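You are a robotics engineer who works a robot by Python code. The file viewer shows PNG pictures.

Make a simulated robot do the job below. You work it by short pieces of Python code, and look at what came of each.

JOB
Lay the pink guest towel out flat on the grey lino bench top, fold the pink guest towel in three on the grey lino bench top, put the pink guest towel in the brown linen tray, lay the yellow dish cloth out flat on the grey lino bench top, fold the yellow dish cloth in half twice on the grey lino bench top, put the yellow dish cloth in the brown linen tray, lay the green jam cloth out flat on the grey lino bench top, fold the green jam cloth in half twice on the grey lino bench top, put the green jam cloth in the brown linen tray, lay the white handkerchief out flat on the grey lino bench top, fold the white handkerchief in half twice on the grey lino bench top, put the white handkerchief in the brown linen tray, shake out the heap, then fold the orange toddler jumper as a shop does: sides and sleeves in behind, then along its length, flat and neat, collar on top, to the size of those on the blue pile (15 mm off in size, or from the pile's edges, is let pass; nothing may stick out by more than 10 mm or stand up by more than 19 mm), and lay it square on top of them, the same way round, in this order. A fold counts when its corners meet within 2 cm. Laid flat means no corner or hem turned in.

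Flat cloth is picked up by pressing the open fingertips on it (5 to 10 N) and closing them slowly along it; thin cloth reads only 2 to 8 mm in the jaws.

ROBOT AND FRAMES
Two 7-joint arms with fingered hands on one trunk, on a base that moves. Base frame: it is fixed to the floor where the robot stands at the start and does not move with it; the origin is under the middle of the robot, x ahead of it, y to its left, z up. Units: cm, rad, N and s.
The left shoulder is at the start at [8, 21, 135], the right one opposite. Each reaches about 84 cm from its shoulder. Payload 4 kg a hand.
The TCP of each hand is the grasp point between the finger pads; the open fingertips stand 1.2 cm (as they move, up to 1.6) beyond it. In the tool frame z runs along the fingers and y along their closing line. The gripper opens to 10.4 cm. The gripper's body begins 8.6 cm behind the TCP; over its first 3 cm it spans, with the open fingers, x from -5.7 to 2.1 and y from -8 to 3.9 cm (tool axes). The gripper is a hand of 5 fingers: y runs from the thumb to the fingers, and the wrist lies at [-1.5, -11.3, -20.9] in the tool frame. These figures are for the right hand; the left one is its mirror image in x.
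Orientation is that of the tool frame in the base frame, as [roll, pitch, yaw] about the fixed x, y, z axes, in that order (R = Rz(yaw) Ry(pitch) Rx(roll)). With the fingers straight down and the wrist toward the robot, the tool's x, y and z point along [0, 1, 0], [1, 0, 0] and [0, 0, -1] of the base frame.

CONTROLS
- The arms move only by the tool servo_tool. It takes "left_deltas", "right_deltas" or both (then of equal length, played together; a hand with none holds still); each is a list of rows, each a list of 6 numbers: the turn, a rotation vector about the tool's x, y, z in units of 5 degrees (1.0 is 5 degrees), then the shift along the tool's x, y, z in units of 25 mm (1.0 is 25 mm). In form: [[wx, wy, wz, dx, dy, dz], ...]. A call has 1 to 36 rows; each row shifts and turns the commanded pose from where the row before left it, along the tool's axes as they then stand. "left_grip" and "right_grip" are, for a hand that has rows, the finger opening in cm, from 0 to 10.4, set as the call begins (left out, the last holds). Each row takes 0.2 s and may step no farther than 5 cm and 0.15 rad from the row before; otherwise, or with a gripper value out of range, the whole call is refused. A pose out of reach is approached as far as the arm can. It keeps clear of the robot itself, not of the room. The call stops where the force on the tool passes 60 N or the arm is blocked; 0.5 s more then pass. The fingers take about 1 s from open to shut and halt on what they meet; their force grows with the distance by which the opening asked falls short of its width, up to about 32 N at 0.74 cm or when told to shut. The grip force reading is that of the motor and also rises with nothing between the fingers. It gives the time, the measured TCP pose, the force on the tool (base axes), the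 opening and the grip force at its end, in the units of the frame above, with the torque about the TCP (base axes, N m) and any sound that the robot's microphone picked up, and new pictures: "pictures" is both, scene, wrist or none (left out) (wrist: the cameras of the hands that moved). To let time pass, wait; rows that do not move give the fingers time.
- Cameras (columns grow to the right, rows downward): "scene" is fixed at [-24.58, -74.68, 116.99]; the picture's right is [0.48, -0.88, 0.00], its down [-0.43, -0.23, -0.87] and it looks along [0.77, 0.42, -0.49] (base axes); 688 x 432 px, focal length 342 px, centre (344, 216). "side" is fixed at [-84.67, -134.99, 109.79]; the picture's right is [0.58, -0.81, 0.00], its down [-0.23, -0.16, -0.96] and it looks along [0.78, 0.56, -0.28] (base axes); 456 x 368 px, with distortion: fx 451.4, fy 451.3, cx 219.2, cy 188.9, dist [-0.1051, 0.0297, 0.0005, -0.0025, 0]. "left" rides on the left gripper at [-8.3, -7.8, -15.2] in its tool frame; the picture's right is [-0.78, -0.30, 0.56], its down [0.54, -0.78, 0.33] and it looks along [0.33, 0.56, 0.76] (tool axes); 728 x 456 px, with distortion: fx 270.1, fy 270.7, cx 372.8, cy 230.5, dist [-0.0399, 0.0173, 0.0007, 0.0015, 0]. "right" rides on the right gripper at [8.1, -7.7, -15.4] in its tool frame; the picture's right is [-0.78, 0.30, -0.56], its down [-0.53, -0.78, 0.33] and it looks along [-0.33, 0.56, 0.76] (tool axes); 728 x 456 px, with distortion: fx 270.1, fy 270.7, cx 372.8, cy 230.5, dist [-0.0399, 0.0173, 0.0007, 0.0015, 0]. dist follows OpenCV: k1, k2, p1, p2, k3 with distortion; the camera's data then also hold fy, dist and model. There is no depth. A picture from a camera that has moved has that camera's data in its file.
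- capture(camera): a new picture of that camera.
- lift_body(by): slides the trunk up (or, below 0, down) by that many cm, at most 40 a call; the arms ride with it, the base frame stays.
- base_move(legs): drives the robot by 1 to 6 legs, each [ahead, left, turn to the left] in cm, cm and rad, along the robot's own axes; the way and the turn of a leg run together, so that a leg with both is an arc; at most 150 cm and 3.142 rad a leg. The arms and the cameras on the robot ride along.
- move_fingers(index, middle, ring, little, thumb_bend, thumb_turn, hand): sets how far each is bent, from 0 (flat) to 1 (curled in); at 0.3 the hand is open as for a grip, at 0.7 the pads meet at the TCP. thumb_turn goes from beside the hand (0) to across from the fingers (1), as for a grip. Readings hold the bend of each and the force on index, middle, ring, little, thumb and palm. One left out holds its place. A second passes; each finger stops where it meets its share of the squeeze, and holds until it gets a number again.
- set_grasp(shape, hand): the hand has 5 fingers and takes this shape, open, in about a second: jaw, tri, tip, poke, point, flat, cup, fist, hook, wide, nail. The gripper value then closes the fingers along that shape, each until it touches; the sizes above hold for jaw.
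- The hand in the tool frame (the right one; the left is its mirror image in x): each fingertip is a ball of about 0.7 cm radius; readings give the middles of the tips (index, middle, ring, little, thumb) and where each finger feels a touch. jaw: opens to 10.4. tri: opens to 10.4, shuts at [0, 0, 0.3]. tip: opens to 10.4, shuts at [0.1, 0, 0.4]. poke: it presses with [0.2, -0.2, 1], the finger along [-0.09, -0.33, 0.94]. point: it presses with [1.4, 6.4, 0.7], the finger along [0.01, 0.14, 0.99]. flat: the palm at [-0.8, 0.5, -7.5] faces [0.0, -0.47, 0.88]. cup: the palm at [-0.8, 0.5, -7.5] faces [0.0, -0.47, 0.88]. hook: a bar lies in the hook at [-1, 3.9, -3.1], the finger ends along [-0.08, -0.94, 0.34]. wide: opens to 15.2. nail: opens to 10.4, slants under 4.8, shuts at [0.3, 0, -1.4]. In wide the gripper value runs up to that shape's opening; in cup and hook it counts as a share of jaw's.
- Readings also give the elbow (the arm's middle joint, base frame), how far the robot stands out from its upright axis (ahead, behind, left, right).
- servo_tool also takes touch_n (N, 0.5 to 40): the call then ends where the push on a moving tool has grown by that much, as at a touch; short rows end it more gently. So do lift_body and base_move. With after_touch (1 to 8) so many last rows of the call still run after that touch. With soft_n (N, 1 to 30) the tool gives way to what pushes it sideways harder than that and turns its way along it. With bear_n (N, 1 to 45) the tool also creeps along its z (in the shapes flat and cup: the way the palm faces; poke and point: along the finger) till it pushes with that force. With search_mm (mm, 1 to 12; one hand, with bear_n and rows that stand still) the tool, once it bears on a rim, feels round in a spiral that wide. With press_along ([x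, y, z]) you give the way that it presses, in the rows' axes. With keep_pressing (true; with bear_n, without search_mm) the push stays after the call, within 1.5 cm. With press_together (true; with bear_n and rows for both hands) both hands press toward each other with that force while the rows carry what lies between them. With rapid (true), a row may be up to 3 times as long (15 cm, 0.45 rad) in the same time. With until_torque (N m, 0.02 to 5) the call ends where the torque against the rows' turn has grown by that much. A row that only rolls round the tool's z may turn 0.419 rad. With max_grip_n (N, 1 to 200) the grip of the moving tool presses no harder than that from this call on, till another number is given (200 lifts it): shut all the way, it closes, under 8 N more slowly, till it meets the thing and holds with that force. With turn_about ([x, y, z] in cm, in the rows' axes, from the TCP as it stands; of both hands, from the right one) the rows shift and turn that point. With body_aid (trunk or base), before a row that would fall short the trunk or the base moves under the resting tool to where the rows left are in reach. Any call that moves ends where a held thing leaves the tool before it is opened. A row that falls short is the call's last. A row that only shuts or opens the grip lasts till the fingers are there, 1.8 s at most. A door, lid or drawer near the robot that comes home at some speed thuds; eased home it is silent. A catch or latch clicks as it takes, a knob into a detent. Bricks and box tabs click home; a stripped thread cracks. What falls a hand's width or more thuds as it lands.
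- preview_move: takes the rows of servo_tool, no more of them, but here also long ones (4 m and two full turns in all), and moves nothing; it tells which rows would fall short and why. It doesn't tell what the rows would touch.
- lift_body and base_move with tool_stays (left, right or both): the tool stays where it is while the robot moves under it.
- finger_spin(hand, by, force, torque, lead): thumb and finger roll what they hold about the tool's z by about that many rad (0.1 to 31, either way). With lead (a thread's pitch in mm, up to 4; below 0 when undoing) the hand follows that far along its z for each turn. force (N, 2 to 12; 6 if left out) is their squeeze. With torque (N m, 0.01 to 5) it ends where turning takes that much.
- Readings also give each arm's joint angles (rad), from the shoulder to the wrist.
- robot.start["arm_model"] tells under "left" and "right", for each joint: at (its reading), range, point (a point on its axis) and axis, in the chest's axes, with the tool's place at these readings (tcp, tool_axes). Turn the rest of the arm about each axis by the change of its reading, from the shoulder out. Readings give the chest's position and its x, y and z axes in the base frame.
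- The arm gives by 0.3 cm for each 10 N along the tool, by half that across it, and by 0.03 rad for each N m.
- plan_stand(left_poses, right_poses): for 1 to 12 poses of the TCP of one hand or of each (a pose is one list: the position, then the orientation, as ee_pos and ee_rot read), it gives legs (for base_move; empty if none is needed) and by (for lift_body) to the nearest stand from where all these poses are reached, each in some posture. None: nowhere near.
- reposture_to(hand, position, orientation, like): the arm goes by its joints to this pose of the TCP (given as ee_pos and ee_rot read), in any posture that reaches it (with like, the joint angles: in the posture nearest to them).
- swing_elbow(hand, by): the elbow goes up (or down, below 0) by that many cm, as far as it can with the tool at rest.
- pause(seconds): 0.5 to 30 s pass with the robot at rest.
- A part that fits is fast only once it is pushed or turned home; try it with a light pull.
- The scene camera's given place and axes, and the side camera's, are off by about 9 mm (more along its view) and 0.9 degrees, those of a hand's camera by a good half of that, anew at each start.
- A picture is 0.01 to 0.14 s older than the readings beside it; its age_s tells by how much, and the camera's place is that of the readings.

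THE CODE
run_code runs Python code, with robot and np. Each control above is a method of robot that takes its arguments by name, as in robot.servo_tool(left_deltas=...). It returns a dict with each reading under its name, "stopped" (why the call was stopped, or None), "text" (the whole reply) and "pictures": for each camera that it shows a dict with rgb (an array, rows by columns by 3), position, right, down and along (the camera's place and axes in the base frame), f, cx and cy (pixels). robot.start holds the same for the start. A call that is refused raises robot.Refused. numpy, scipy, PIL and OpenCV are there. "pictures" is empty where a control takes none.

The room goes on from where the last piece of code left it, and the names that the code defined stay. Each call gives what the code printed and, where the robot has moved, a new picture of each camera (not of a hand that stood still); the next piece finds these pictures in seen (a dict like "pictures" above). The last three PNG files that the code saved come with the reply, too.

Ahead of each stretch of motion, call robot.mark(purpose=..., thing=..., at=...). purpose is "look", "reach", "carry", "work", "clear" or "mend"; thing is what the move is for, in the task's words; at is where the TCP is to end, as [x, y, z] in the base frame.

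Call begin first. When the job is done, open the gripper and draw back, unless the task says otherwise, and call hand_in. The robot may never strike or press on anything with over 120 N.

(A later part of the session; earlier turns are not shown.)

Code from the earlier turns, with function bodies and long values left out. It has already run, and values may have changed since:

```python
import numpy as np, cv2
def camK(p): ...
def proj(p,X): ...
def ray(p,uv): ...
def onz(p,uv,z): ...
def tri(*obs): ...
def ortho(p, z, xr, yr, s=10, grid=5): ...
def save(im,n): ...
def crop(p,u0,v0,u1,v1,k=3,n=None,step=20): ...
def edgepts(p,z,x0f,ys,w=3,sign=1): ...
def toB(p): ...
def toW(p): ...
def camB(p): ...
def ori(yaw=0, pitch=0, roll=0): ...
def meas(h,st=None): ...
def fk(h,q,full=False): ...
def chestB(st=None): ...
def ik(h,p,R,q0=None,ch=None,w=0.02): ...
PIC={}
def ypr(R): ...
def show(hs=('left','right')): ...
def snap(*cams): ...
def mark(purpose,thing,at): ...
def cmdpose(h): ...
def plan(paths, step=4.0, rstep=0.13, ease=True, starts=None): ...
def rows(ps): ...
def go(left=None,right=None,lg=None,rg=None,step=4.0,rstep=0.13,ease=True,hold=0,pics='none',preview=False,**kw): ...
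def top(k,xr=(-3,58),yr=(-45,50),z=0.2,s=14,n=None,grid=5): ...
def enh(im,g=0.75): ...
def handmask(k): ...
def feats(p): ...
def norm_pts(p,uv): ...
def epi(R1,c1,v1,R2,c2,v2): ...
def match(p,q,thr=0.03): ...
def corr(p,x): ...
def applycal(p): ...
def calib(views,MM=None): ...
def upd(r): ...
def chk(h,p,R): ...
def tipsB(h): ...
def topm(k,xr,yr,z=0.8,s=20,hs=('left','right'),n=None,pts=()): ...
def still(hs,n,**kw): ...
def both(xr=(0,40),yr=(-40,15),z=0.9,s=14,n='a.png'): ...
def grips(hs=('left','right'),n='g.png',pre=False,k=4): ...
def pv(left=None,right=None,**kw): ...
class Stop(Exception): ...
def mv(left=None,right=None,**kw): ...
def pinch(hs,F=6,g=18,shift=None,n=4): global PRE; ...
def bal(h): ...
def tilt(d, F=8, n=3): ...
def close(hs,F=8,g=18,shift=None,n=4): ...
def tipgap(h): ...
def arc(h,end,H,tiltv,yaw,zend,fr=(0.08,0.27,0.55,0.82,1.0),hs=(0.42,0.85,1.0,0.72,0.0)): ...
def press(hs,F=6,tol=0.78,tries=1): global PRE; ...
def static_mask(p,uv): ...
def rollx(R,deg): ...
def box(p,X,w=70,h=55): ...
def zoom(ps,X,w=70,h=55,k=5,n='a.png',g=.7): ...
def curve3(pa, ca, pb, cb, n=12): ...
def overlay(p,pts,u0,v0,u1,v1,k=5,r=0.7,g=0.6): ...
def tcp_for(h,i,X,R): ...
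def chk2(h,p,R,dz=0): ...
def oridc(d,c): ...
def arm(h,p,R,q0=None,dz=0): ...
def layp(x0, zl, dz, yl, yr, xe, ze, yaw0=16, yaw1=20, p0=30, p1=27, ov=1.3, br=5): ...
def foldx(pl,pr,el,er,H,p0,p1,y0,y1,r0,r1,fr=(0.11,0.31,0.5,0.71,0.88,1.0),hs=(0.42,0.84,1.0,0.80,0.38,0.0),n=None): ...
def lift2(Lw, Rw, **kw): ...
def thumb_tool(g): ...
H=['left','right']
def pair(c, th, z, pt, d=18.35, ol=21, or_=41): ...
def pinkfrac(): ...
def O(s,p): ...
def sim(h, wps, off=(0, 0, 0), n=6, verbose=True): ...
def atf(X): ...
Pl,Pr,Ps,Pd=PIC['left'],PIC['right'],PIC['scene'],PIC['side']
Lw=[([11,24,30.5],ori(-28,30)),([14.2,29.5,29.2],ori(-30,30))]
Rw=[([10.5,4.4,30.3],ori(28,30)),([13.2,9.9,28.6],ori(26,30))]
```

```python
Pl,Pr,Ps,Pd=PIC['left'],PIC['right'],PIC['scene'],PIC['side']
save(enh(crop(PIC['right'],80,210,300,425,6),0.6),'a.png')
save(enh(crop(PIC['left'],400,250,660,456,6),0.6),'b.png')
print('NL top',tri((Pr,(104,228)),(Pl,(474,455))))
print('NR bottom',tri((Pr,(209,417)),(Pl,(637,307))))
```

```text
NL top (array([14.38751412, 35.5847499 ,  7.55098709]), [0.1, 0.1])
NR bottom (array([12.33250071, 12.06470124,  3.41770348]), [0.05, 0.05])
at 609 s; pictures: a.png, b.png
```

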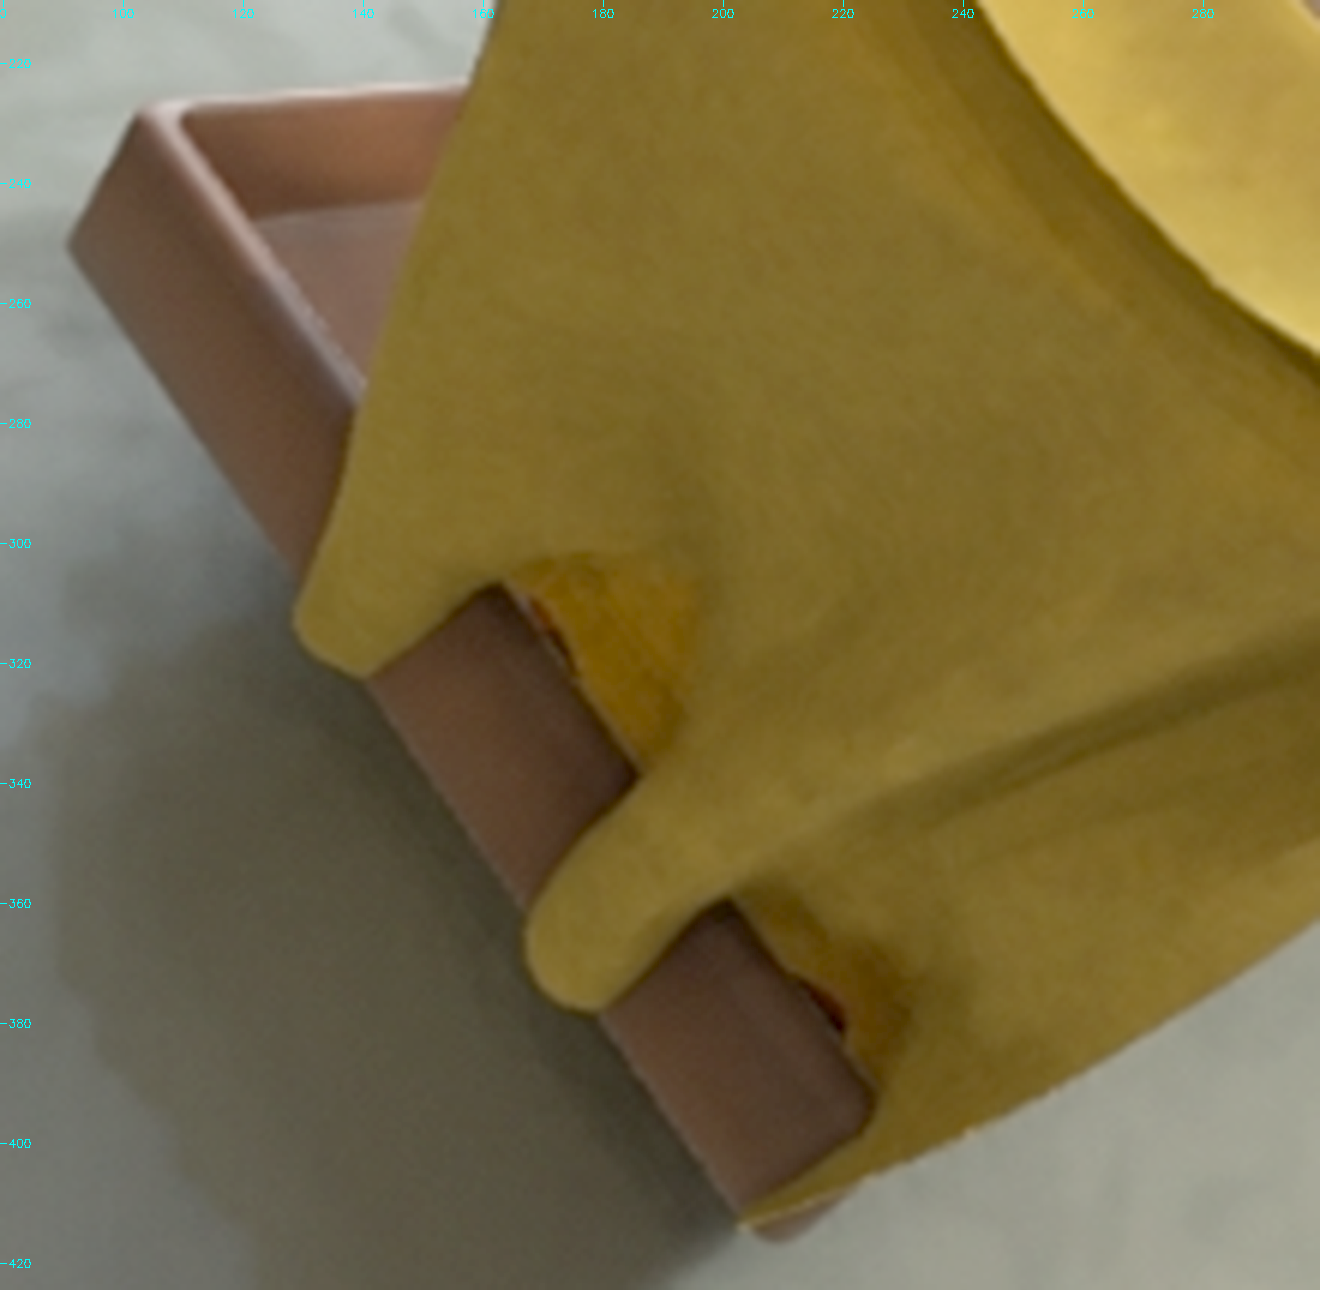

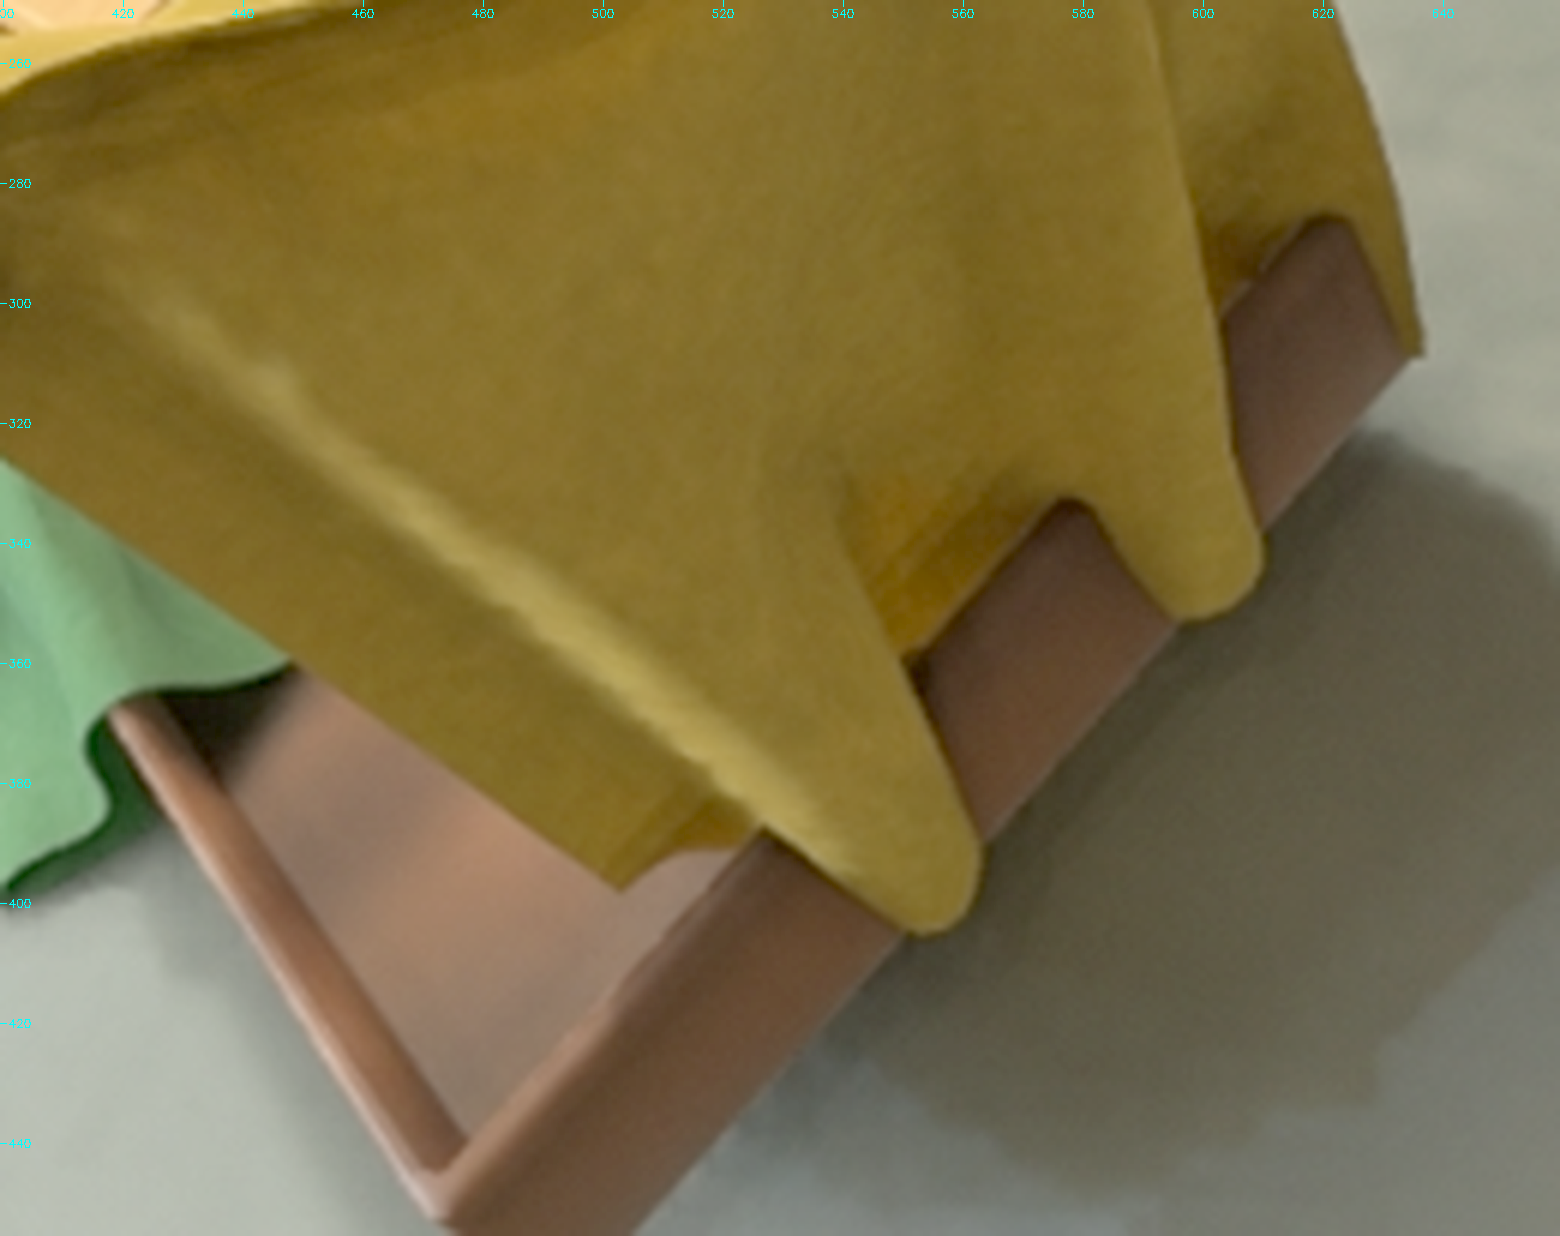

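```python
mark('mend','brown linen tray',[13,20,23])
Lw=[([14.4,29.7,27.2],ori(-30,30)),([14.2,29.7,25.3],ori(-30,30)),([12,29.5,23],ori(-30,30))]; Rw=[([13.6,9.9,26.7],ori(26,30)),([13.4,9.9,24.9],ori(26,30)),([11,9.8,23],ori(26,30))]
r=mv(left=Lw,right=Rw,step=0.6,hold=2)
show(H); print([tipgap(h) for h in H]); snap('left','right','scene','side')
save(np.hstack([enh(crop(PIC['scene'],200,30,340,150,6),0.8),enh(crop(PIC['side'],90,20,230,140,6),0.8)]),'c.png')
save(enh(crop(PIC['right'],80,190,340,425,5),0.6),'a.png')
save(enh(crop(PIC['left'],380,230,680,456,5),0.6),'b.png')
```

```text
left p [11.89 29.48 23.16] ypr [-29.9  30.   -0.1] F [-0.1  0.1 -0.4] gap 0.16 gf 6.7 ff [0.1, 0.0, 0.0, 0.1, 0.1, 0.1] elb [-28.  59.  27.]
right p [10.98  9.68 22.89] ypr [25.7 29.9  0.2] F [-0.1  0.4 -1.3] gap 0.0 gf 10.7 ff [0.1, 0.1, 0.0, 0.1, 0.0, 0.0] elb [-30.   3.  17.]
[[1.22, 0.98], [1.37, 1.65]]
at 614 s; pictures: scene, right, left, side, c.png, a.png, b.png
```

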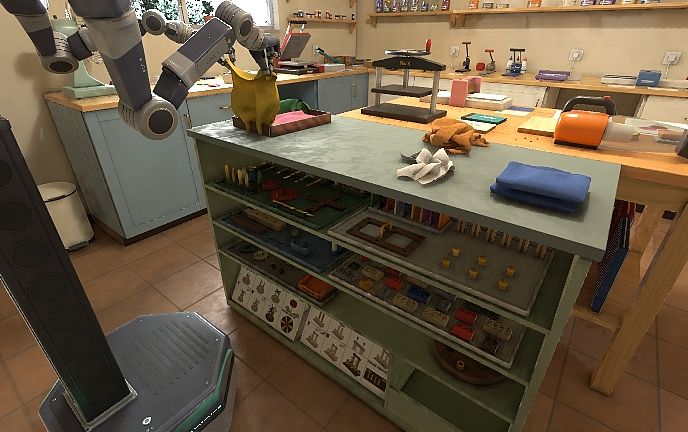

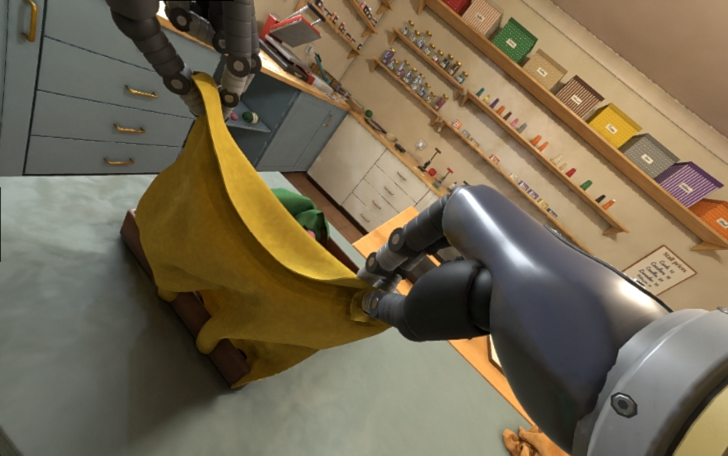

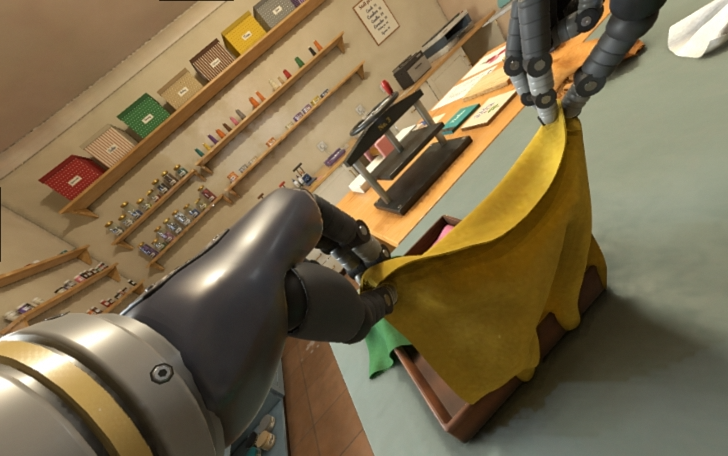

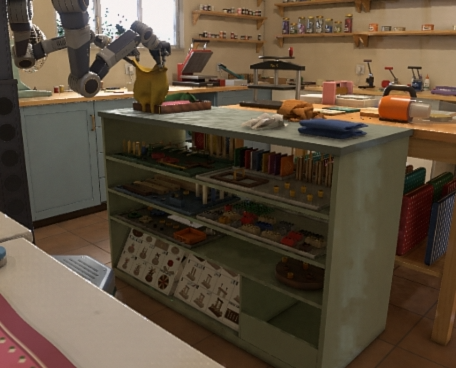

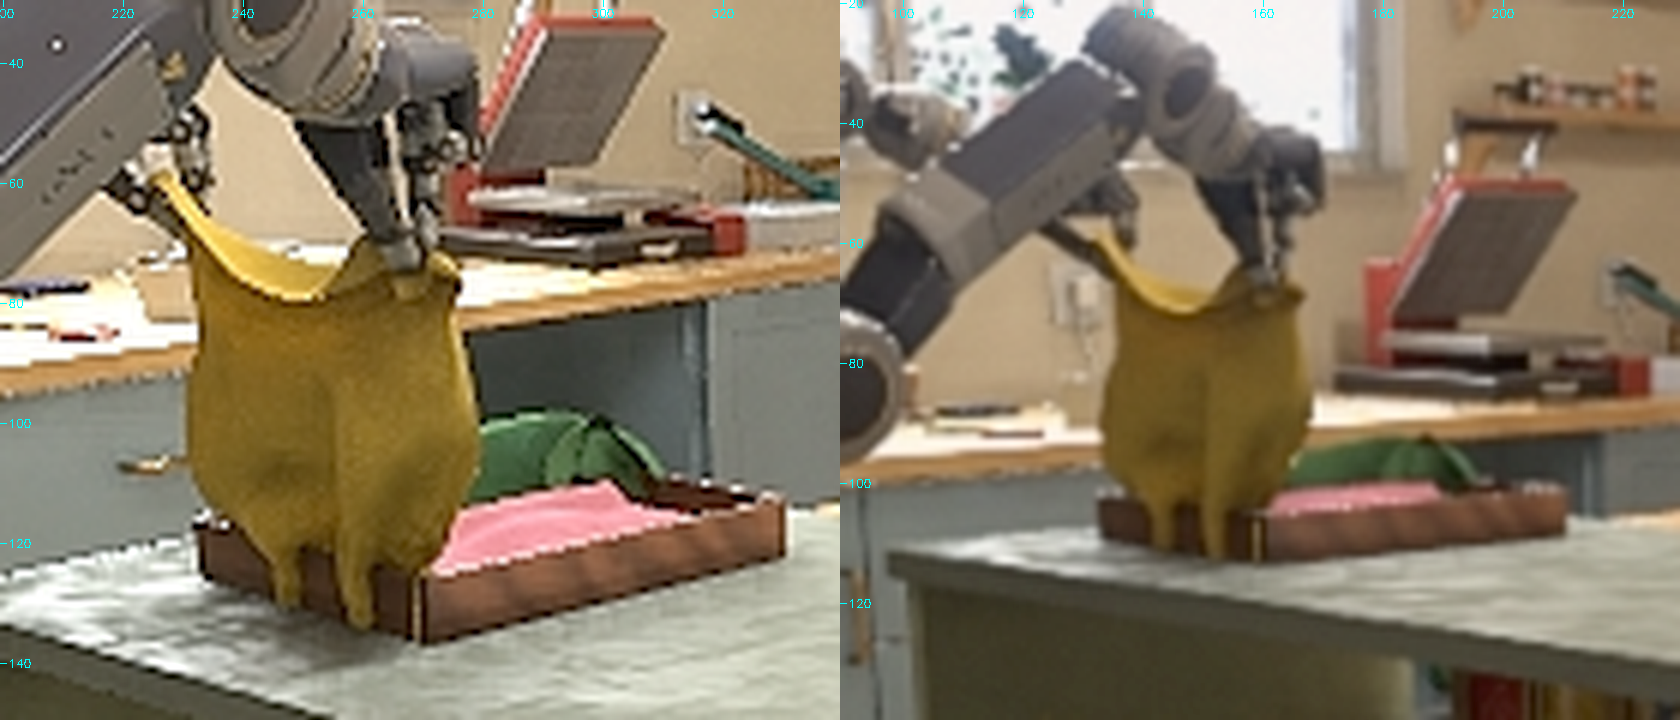

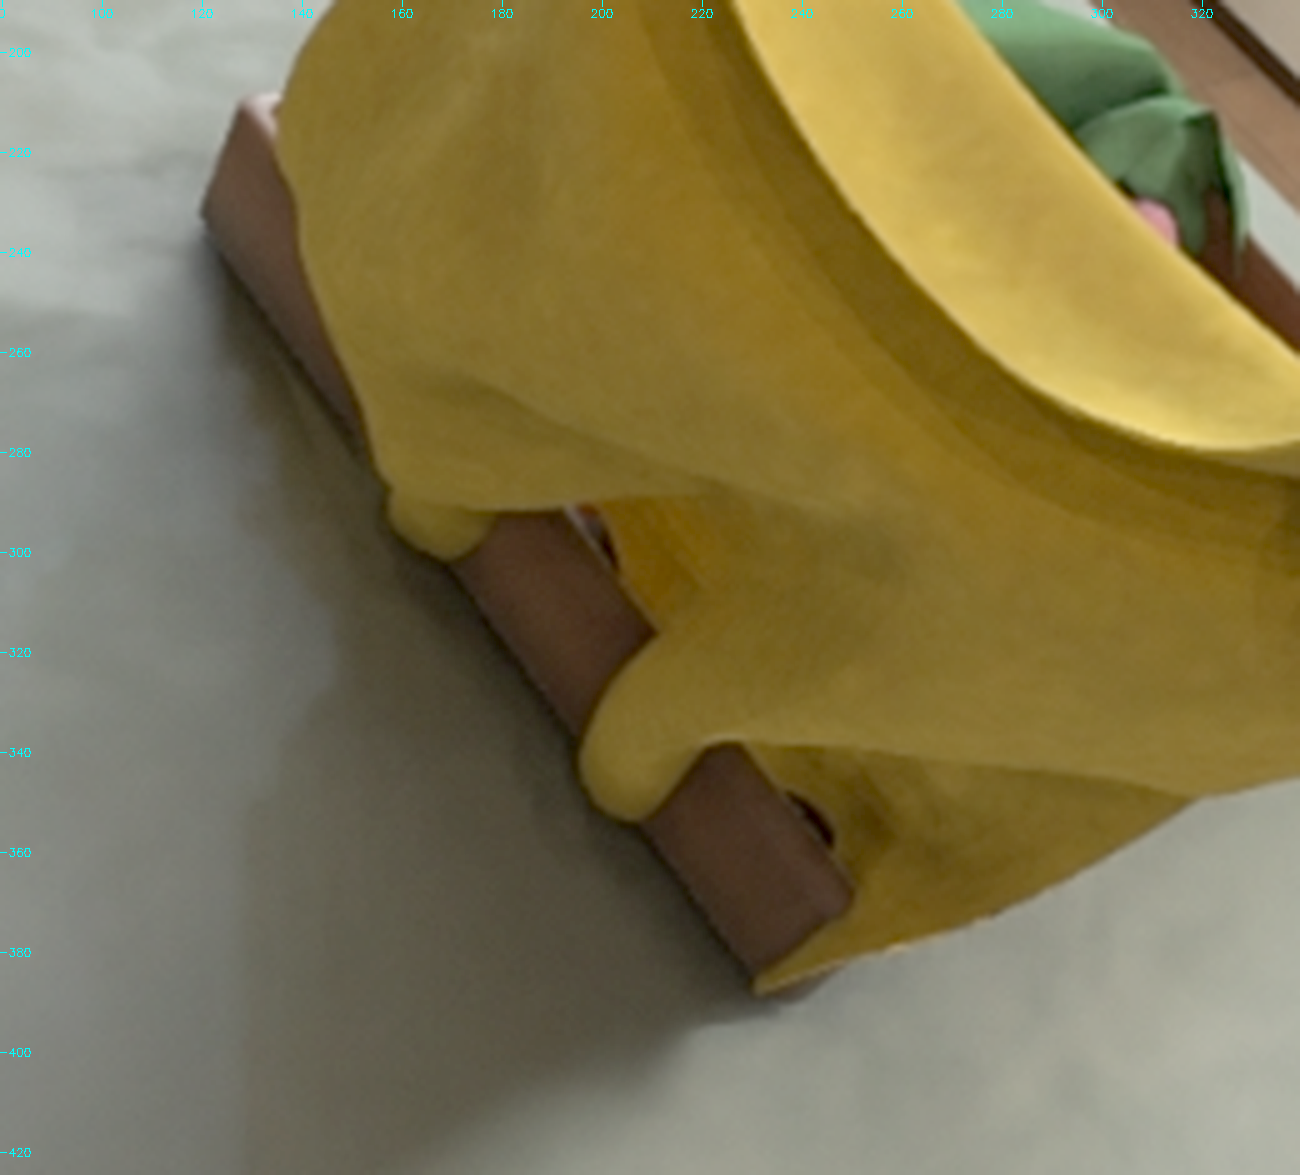

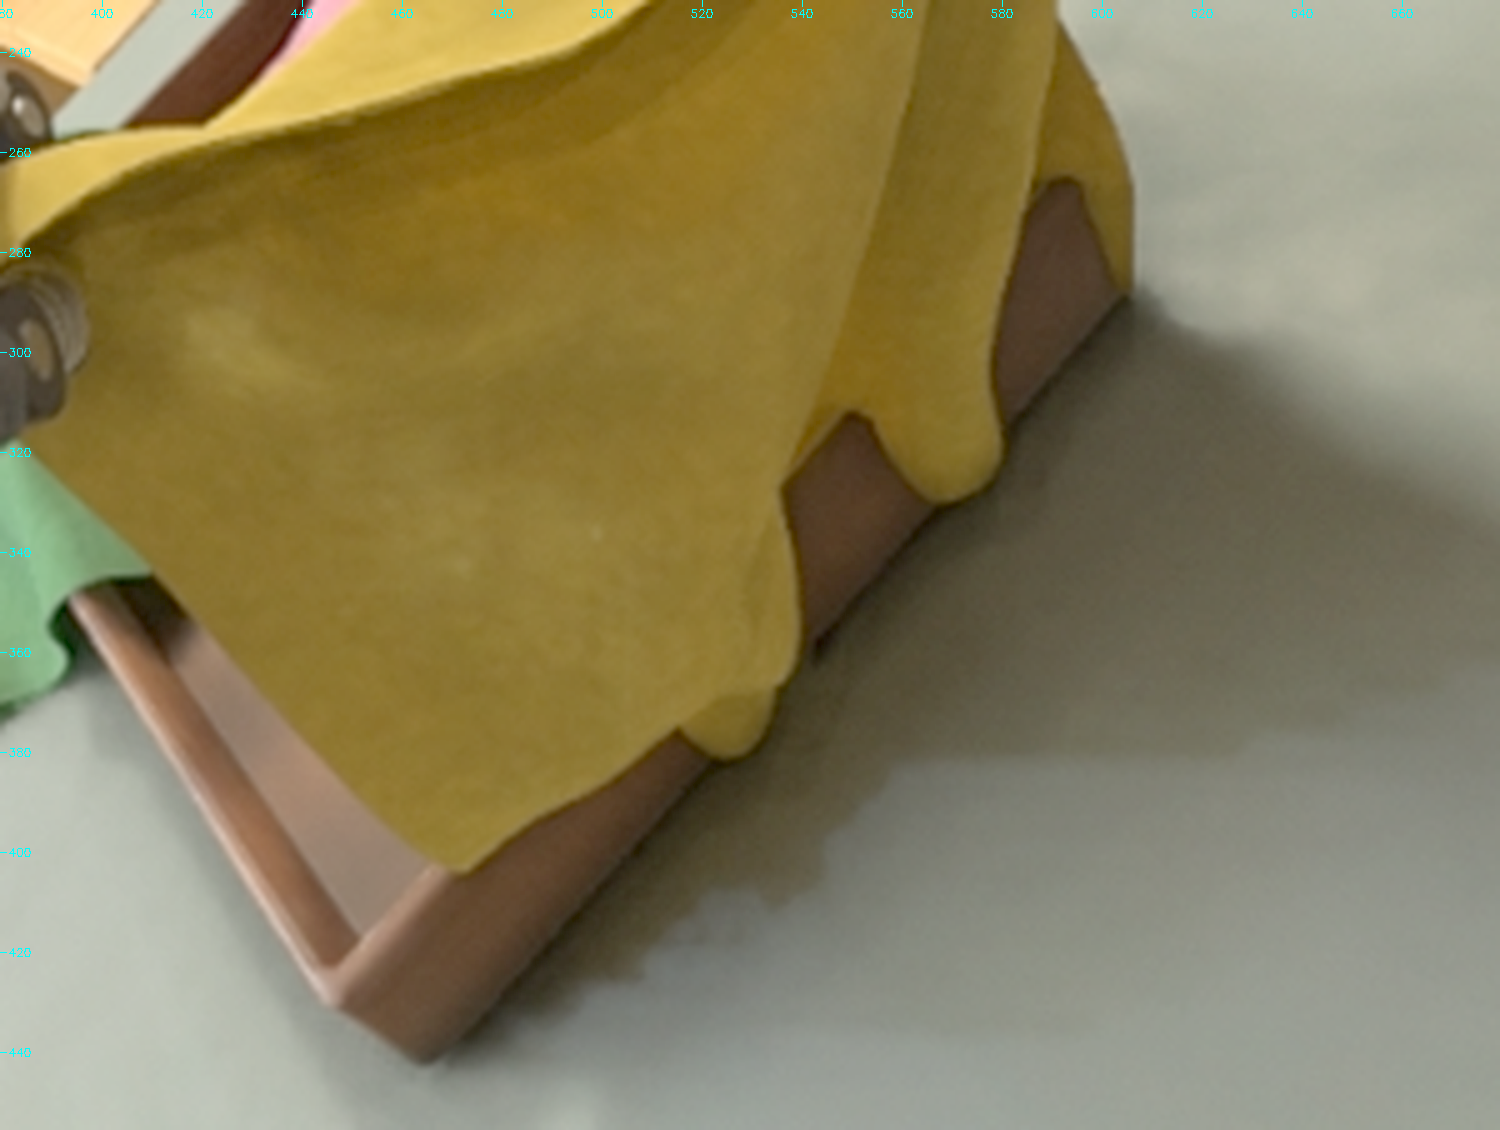

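```python
def traypose():
    pass
Lw=[([3,29.5,20],ori(-28,25)),([-6,29.5,13],ori(-26,18)),([-9.5,29.5,7],ori(-25,12))]; Rw=[([2.5,9.8,19.5],ori(26,25)),([-6,9.8,12.5],ori(26,18)),([-9.5,9.8,7],ori(26,12))]
print(pv(Lw+[([-14,29.5,7],ori(-25,12))],Rw+[([-14,9.8,7],ori(26,12))]))
sim('left',Lw+[([-14,29.5,7],ori(-25,12))]); sim('right',Rw+[([-14,9.8,7],ori(26,12))])
```

```text
True
   left [ 3. 30. 20.] err 0.0 elb [-35.  58.  24.] q [ 1.32  0.8  -1.62  2.07  0.65 -0.81  0.22]
   left [-6. 30. 13.] err 0.0 elb [-43.  57.  23.] q [ 1.75  0.75 -2.16  2.22  0.37 -0.78  0.29]
   left [-10.  30.   7.] err 0.0 elb [-46.  57.  24.] q [ 1.87  0.75 -2.4   2.16  0.2  -0.73  0.37]
   left [-14.  30.   7.] err 0.2 elb [-41.  63.  31.] q [ 1.63  1.05 -2.57  2.24 -0.22 -0.7   1.04]
left (0, 0, 0) worst 0.2 margin 0.00
   right [ 2. 10. 20.] err 0.0 elb [-37.  -3.  15.] q [-0.84  0.13  0.66  2.08  0.22 -1.14 -0.3 ]
   right [-6. 10. 12.] err 0.0 elb [-45. -12.  16.] q [-0.92 -0.27  0.48  2.18  0.09 -0.97  0.05]
   right [-10.  10.   7.] err 0.0 elb [-47. -15.  18.] q [-0.92 -0.38  0.36  2.12 -0.01 -0.91  0.19]
   right [-14.  10.   7.] err 0.0 elb [-49. -18.  20.] q [-0.88 -0.54  0.19  2.2  -0.18 -0.85  0.36]
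right (0, 0, 0) worst 0.0 margin 0.36
at 614 s; pictures: scene, side
```

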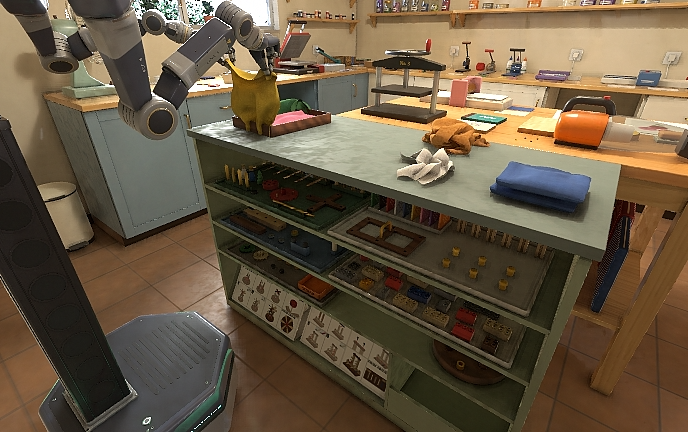

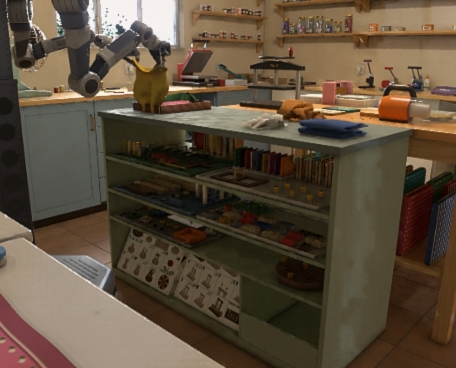

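```python
mark('mend','yellow dish cloth',[-8,20,8])
Lw=[([3,29.5,20],ori(-28,25)),([-5,29.5,13],ori(-26,18)),([-8,29.5,8],ori(-25,12))]; Rw=[([2.5,9.8,19.5],ori(26,25)),([-5,9.8,12.5],ori(26,18)),([-8,9.8,8],ori(26,12))]
r=mv(left=Lw,right=Rw,step=2.0)
show(H); print([tipgap(h) for h in H]); snap('left','right','scene','side')
save(np.hstack([enh(crop(PIC['scene'],170,80,310,160,6),0.8),enh(crop(PIC['side'],70,60,210,140,6),0.8)]),'c.png')
save(np.hstack([enh(crop(PIC['left'],330,40,630,320,3),0.7),enh(crop(PIC['right'],150,40,450,320,3),0.7)]),'a.png')
```

```text
left p [-7.97 29.65  7.95] ypr [-25.5  11.8  -0.2] F [1.3 0.1 0.3] gap 0.14 gf 6.5 ff [0.0, 0.1, 0.0, 0.1, 0.0, 0.1] elb [-41.  60.  26.]
right p [-8.14  9.74  8.16] ypr [26.4 12.   0.2] F [0.3 0.7 0.5] gap 0.0 gf 11.3 ff [0.0, 0.0, 0.1, 0.0, 0.1, 0.1] elb [-45. -14.  17.]
[[1.22, 1.1], [1.37, 1.65]]
at 618 s; pictures: scene, right, left, side, c.png, a.png
```

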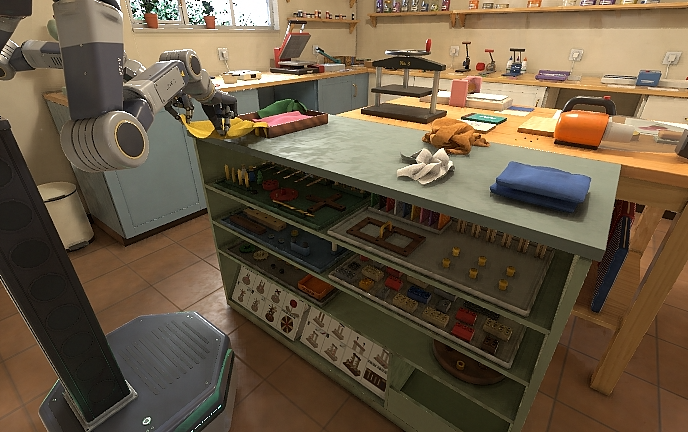

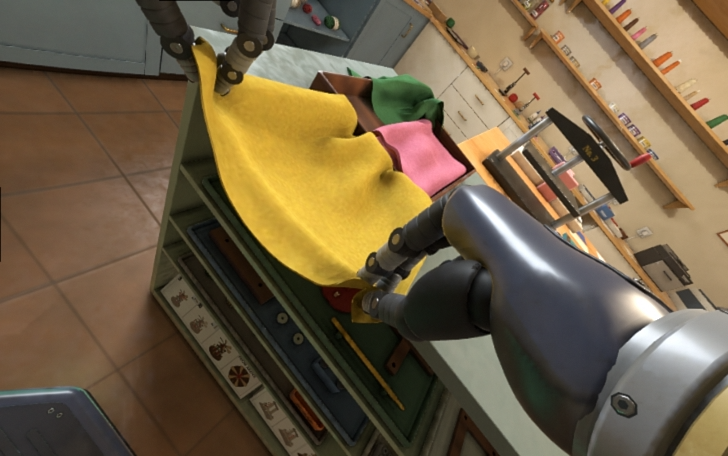

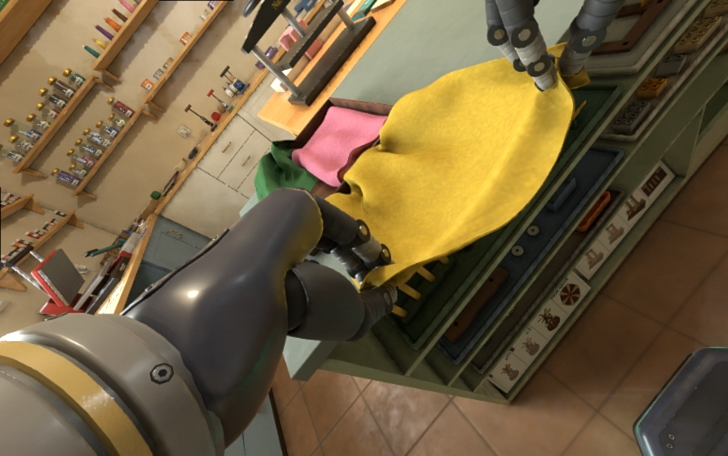

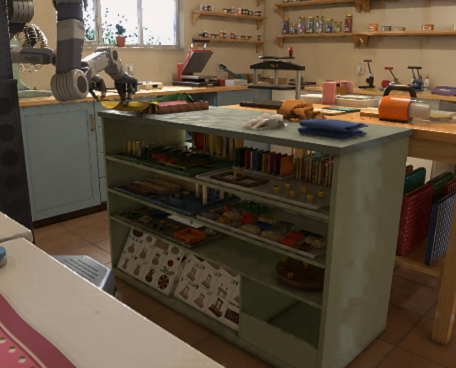

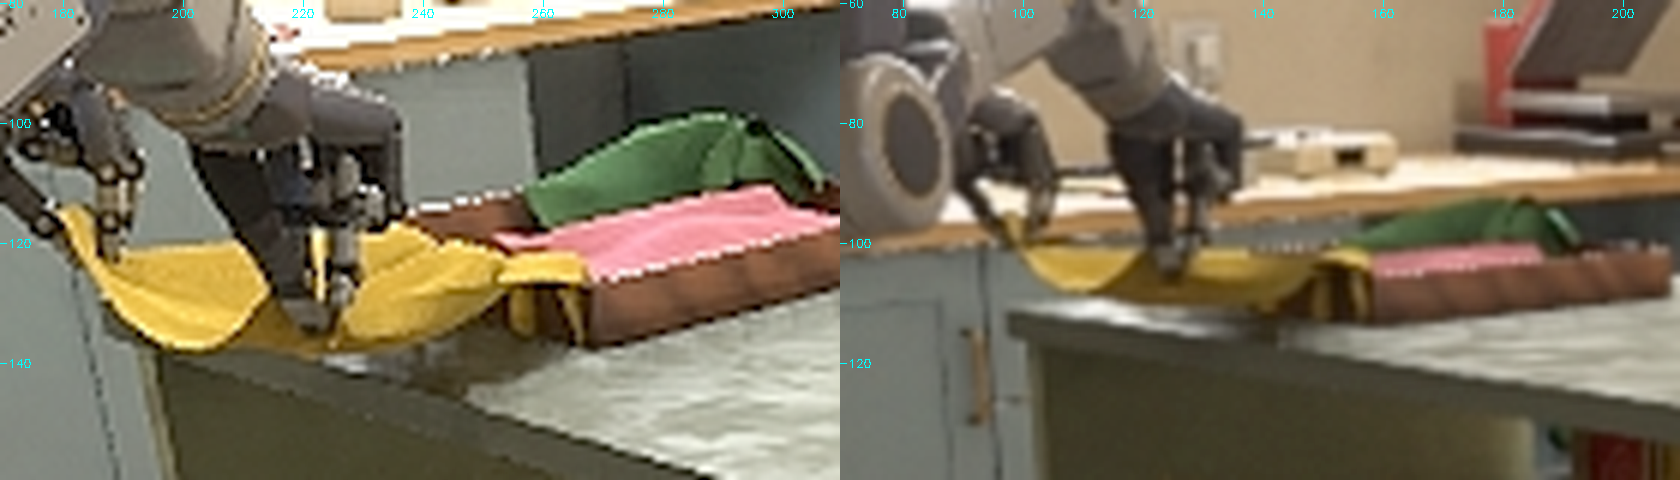

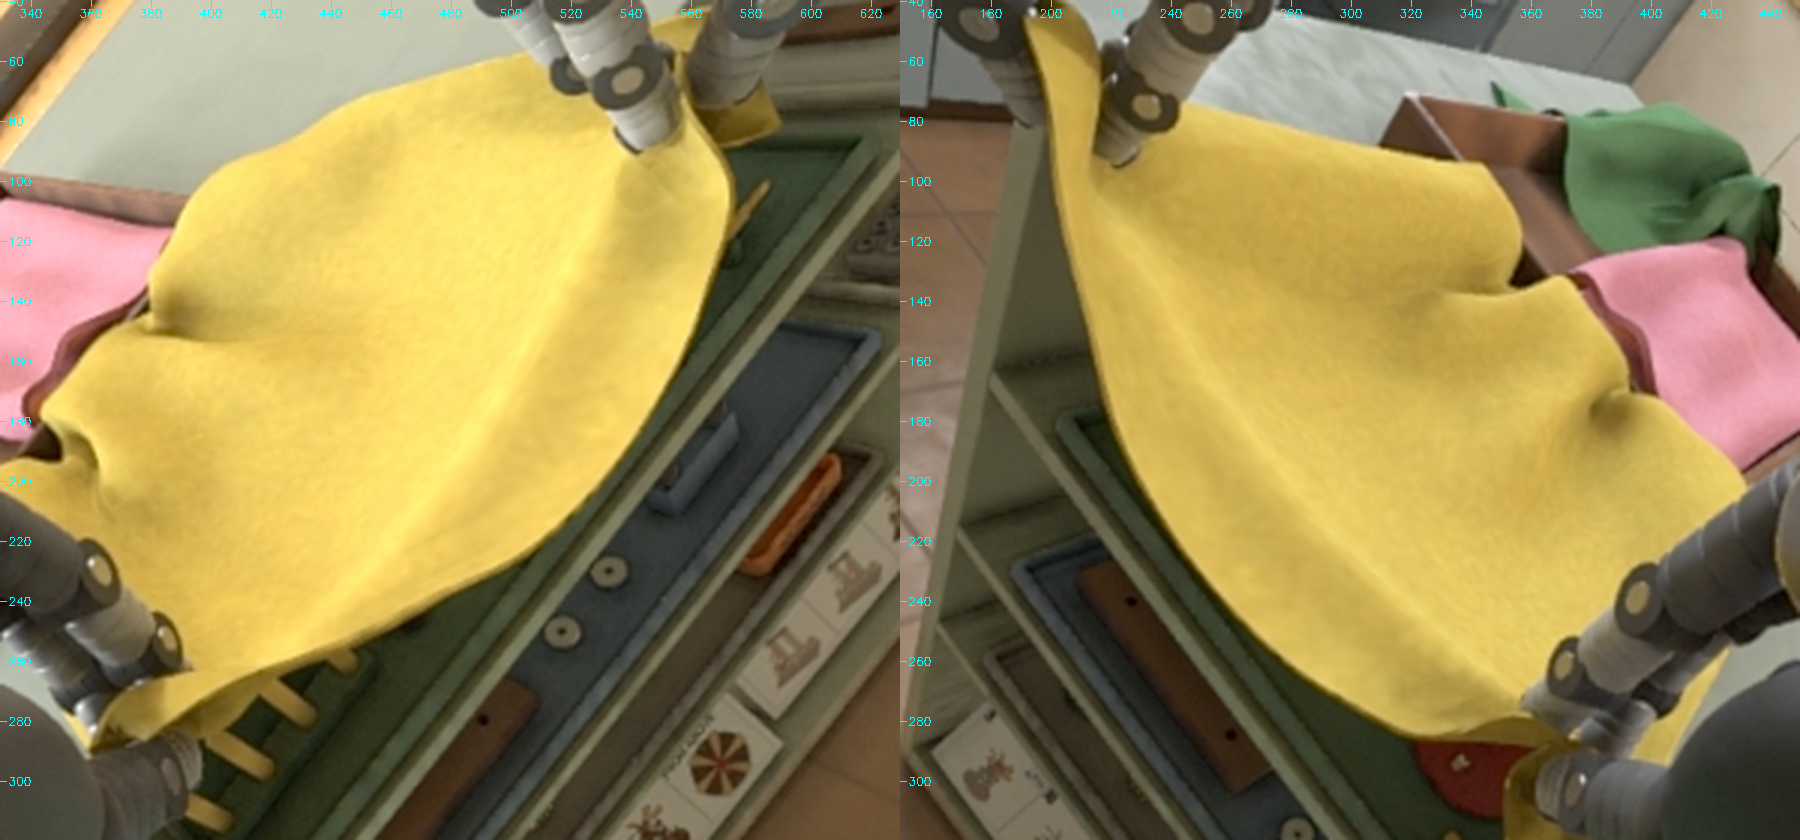

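```python
mark('mend','yellow dish cloth',[4,20,8])
r=upd(robot.base_move(legs=[[12,0,0]])); print(r['stopped'])
pl,Rl=meas('left'); pr,Rr=meas('right')
mark('mend','brown linen tray',[16,23,12])
go(left=[(pl+[0,1,-1.5],Rl)],lg=4,step=0.6,hold=1)
Lw=[(pl+[-1.5,4,5],ori(-30,10)),([8,33,19],ori(-50,5)),([17,25,14],ori(-72,0))]
Rw=[(pr+[0,0,3],Rr),([5,9.8,15],ori(22,18)),([6,10,18],ori(20,22))]
r=mv(left=Lw,right=Rw,step=3)
show(H); print([tipgap(h) for h in H]); snap('left','right','scene','side')
save(top('left',(0,46),(2,42),z=5.4,s=22),'a.png')
```

```text
None
left p [16.72 25.01 14.07] ypr [-71.8  -0.1   0.1] F [ 0.6 -0.8  0.5] gap 4.07 gf 0.0 ff [0.0, 0.1, 0.0, 0.0, 0.0, 0.0] elb [-5. 58. 42.]
right p [ 6.03  9.93 17.77] ypr [20.1 21.7  0.2] F [ 0.8 -0.2 -0.9] gap 0.0 gf 10.5 ff [0.0, 0.0, 0.1, 0.1, 0.0, 0.0] elb [-31. -12.  16.]
[[5.39, 5.46], [1.37, 1.61]]
at 625 s; pictures: scene, right, left, side, a.png
```

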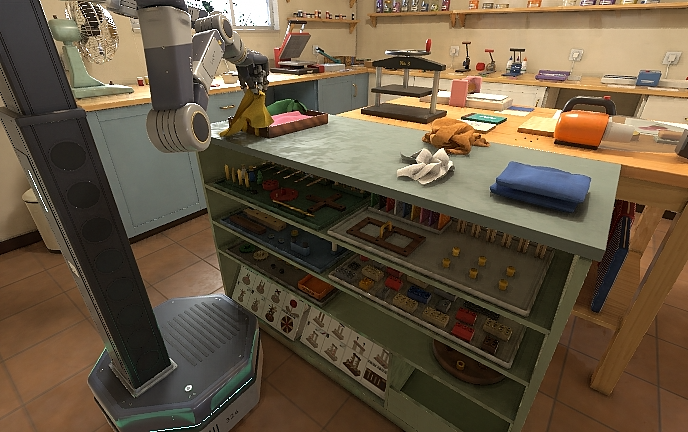

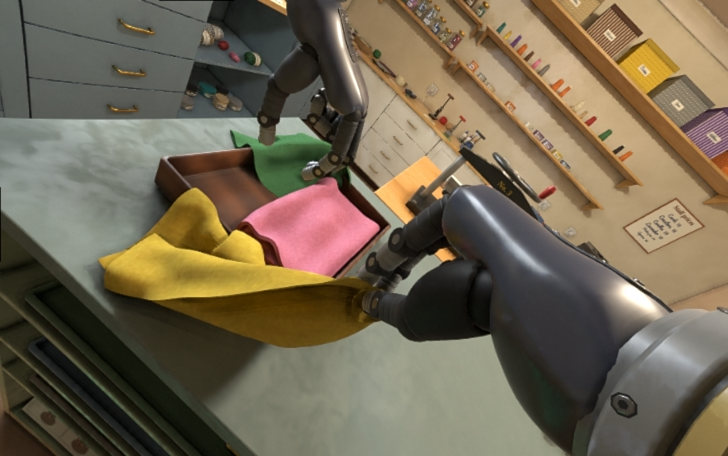

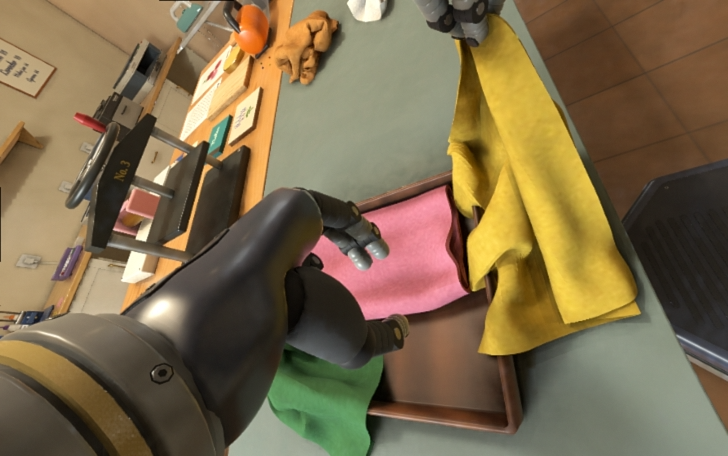

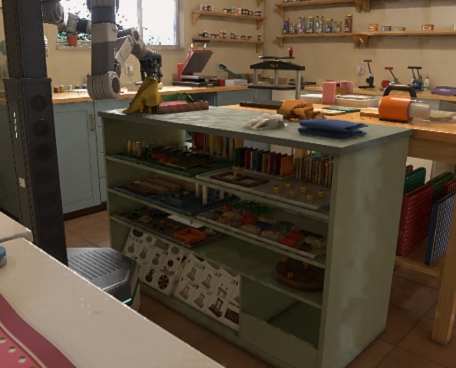

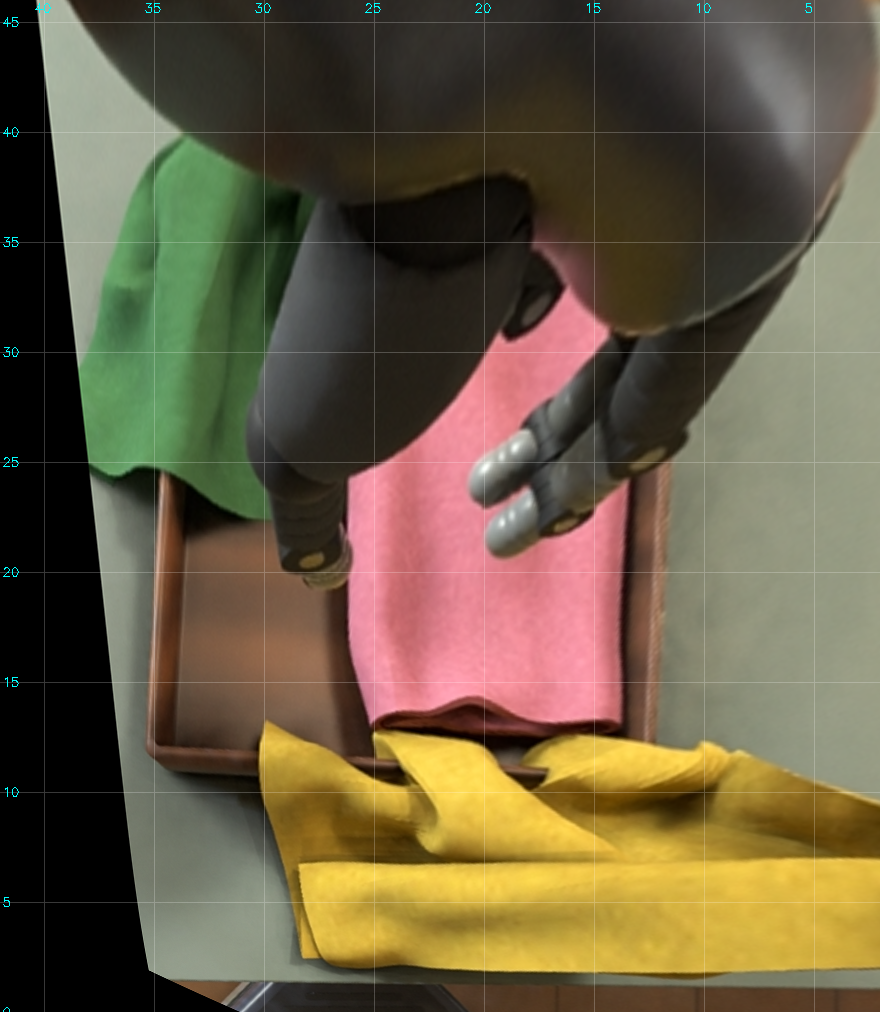

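```python
save(enh(crop(PIC['left'],420,120,560,370,6),0.6),'a.png')
for h in H: print(h,meas(h)[0].round(1))
```

```text
left [16.7 25.  14.1]
right [ 6.   9.9 17.8]
at 625 s; pictures: a.png
```

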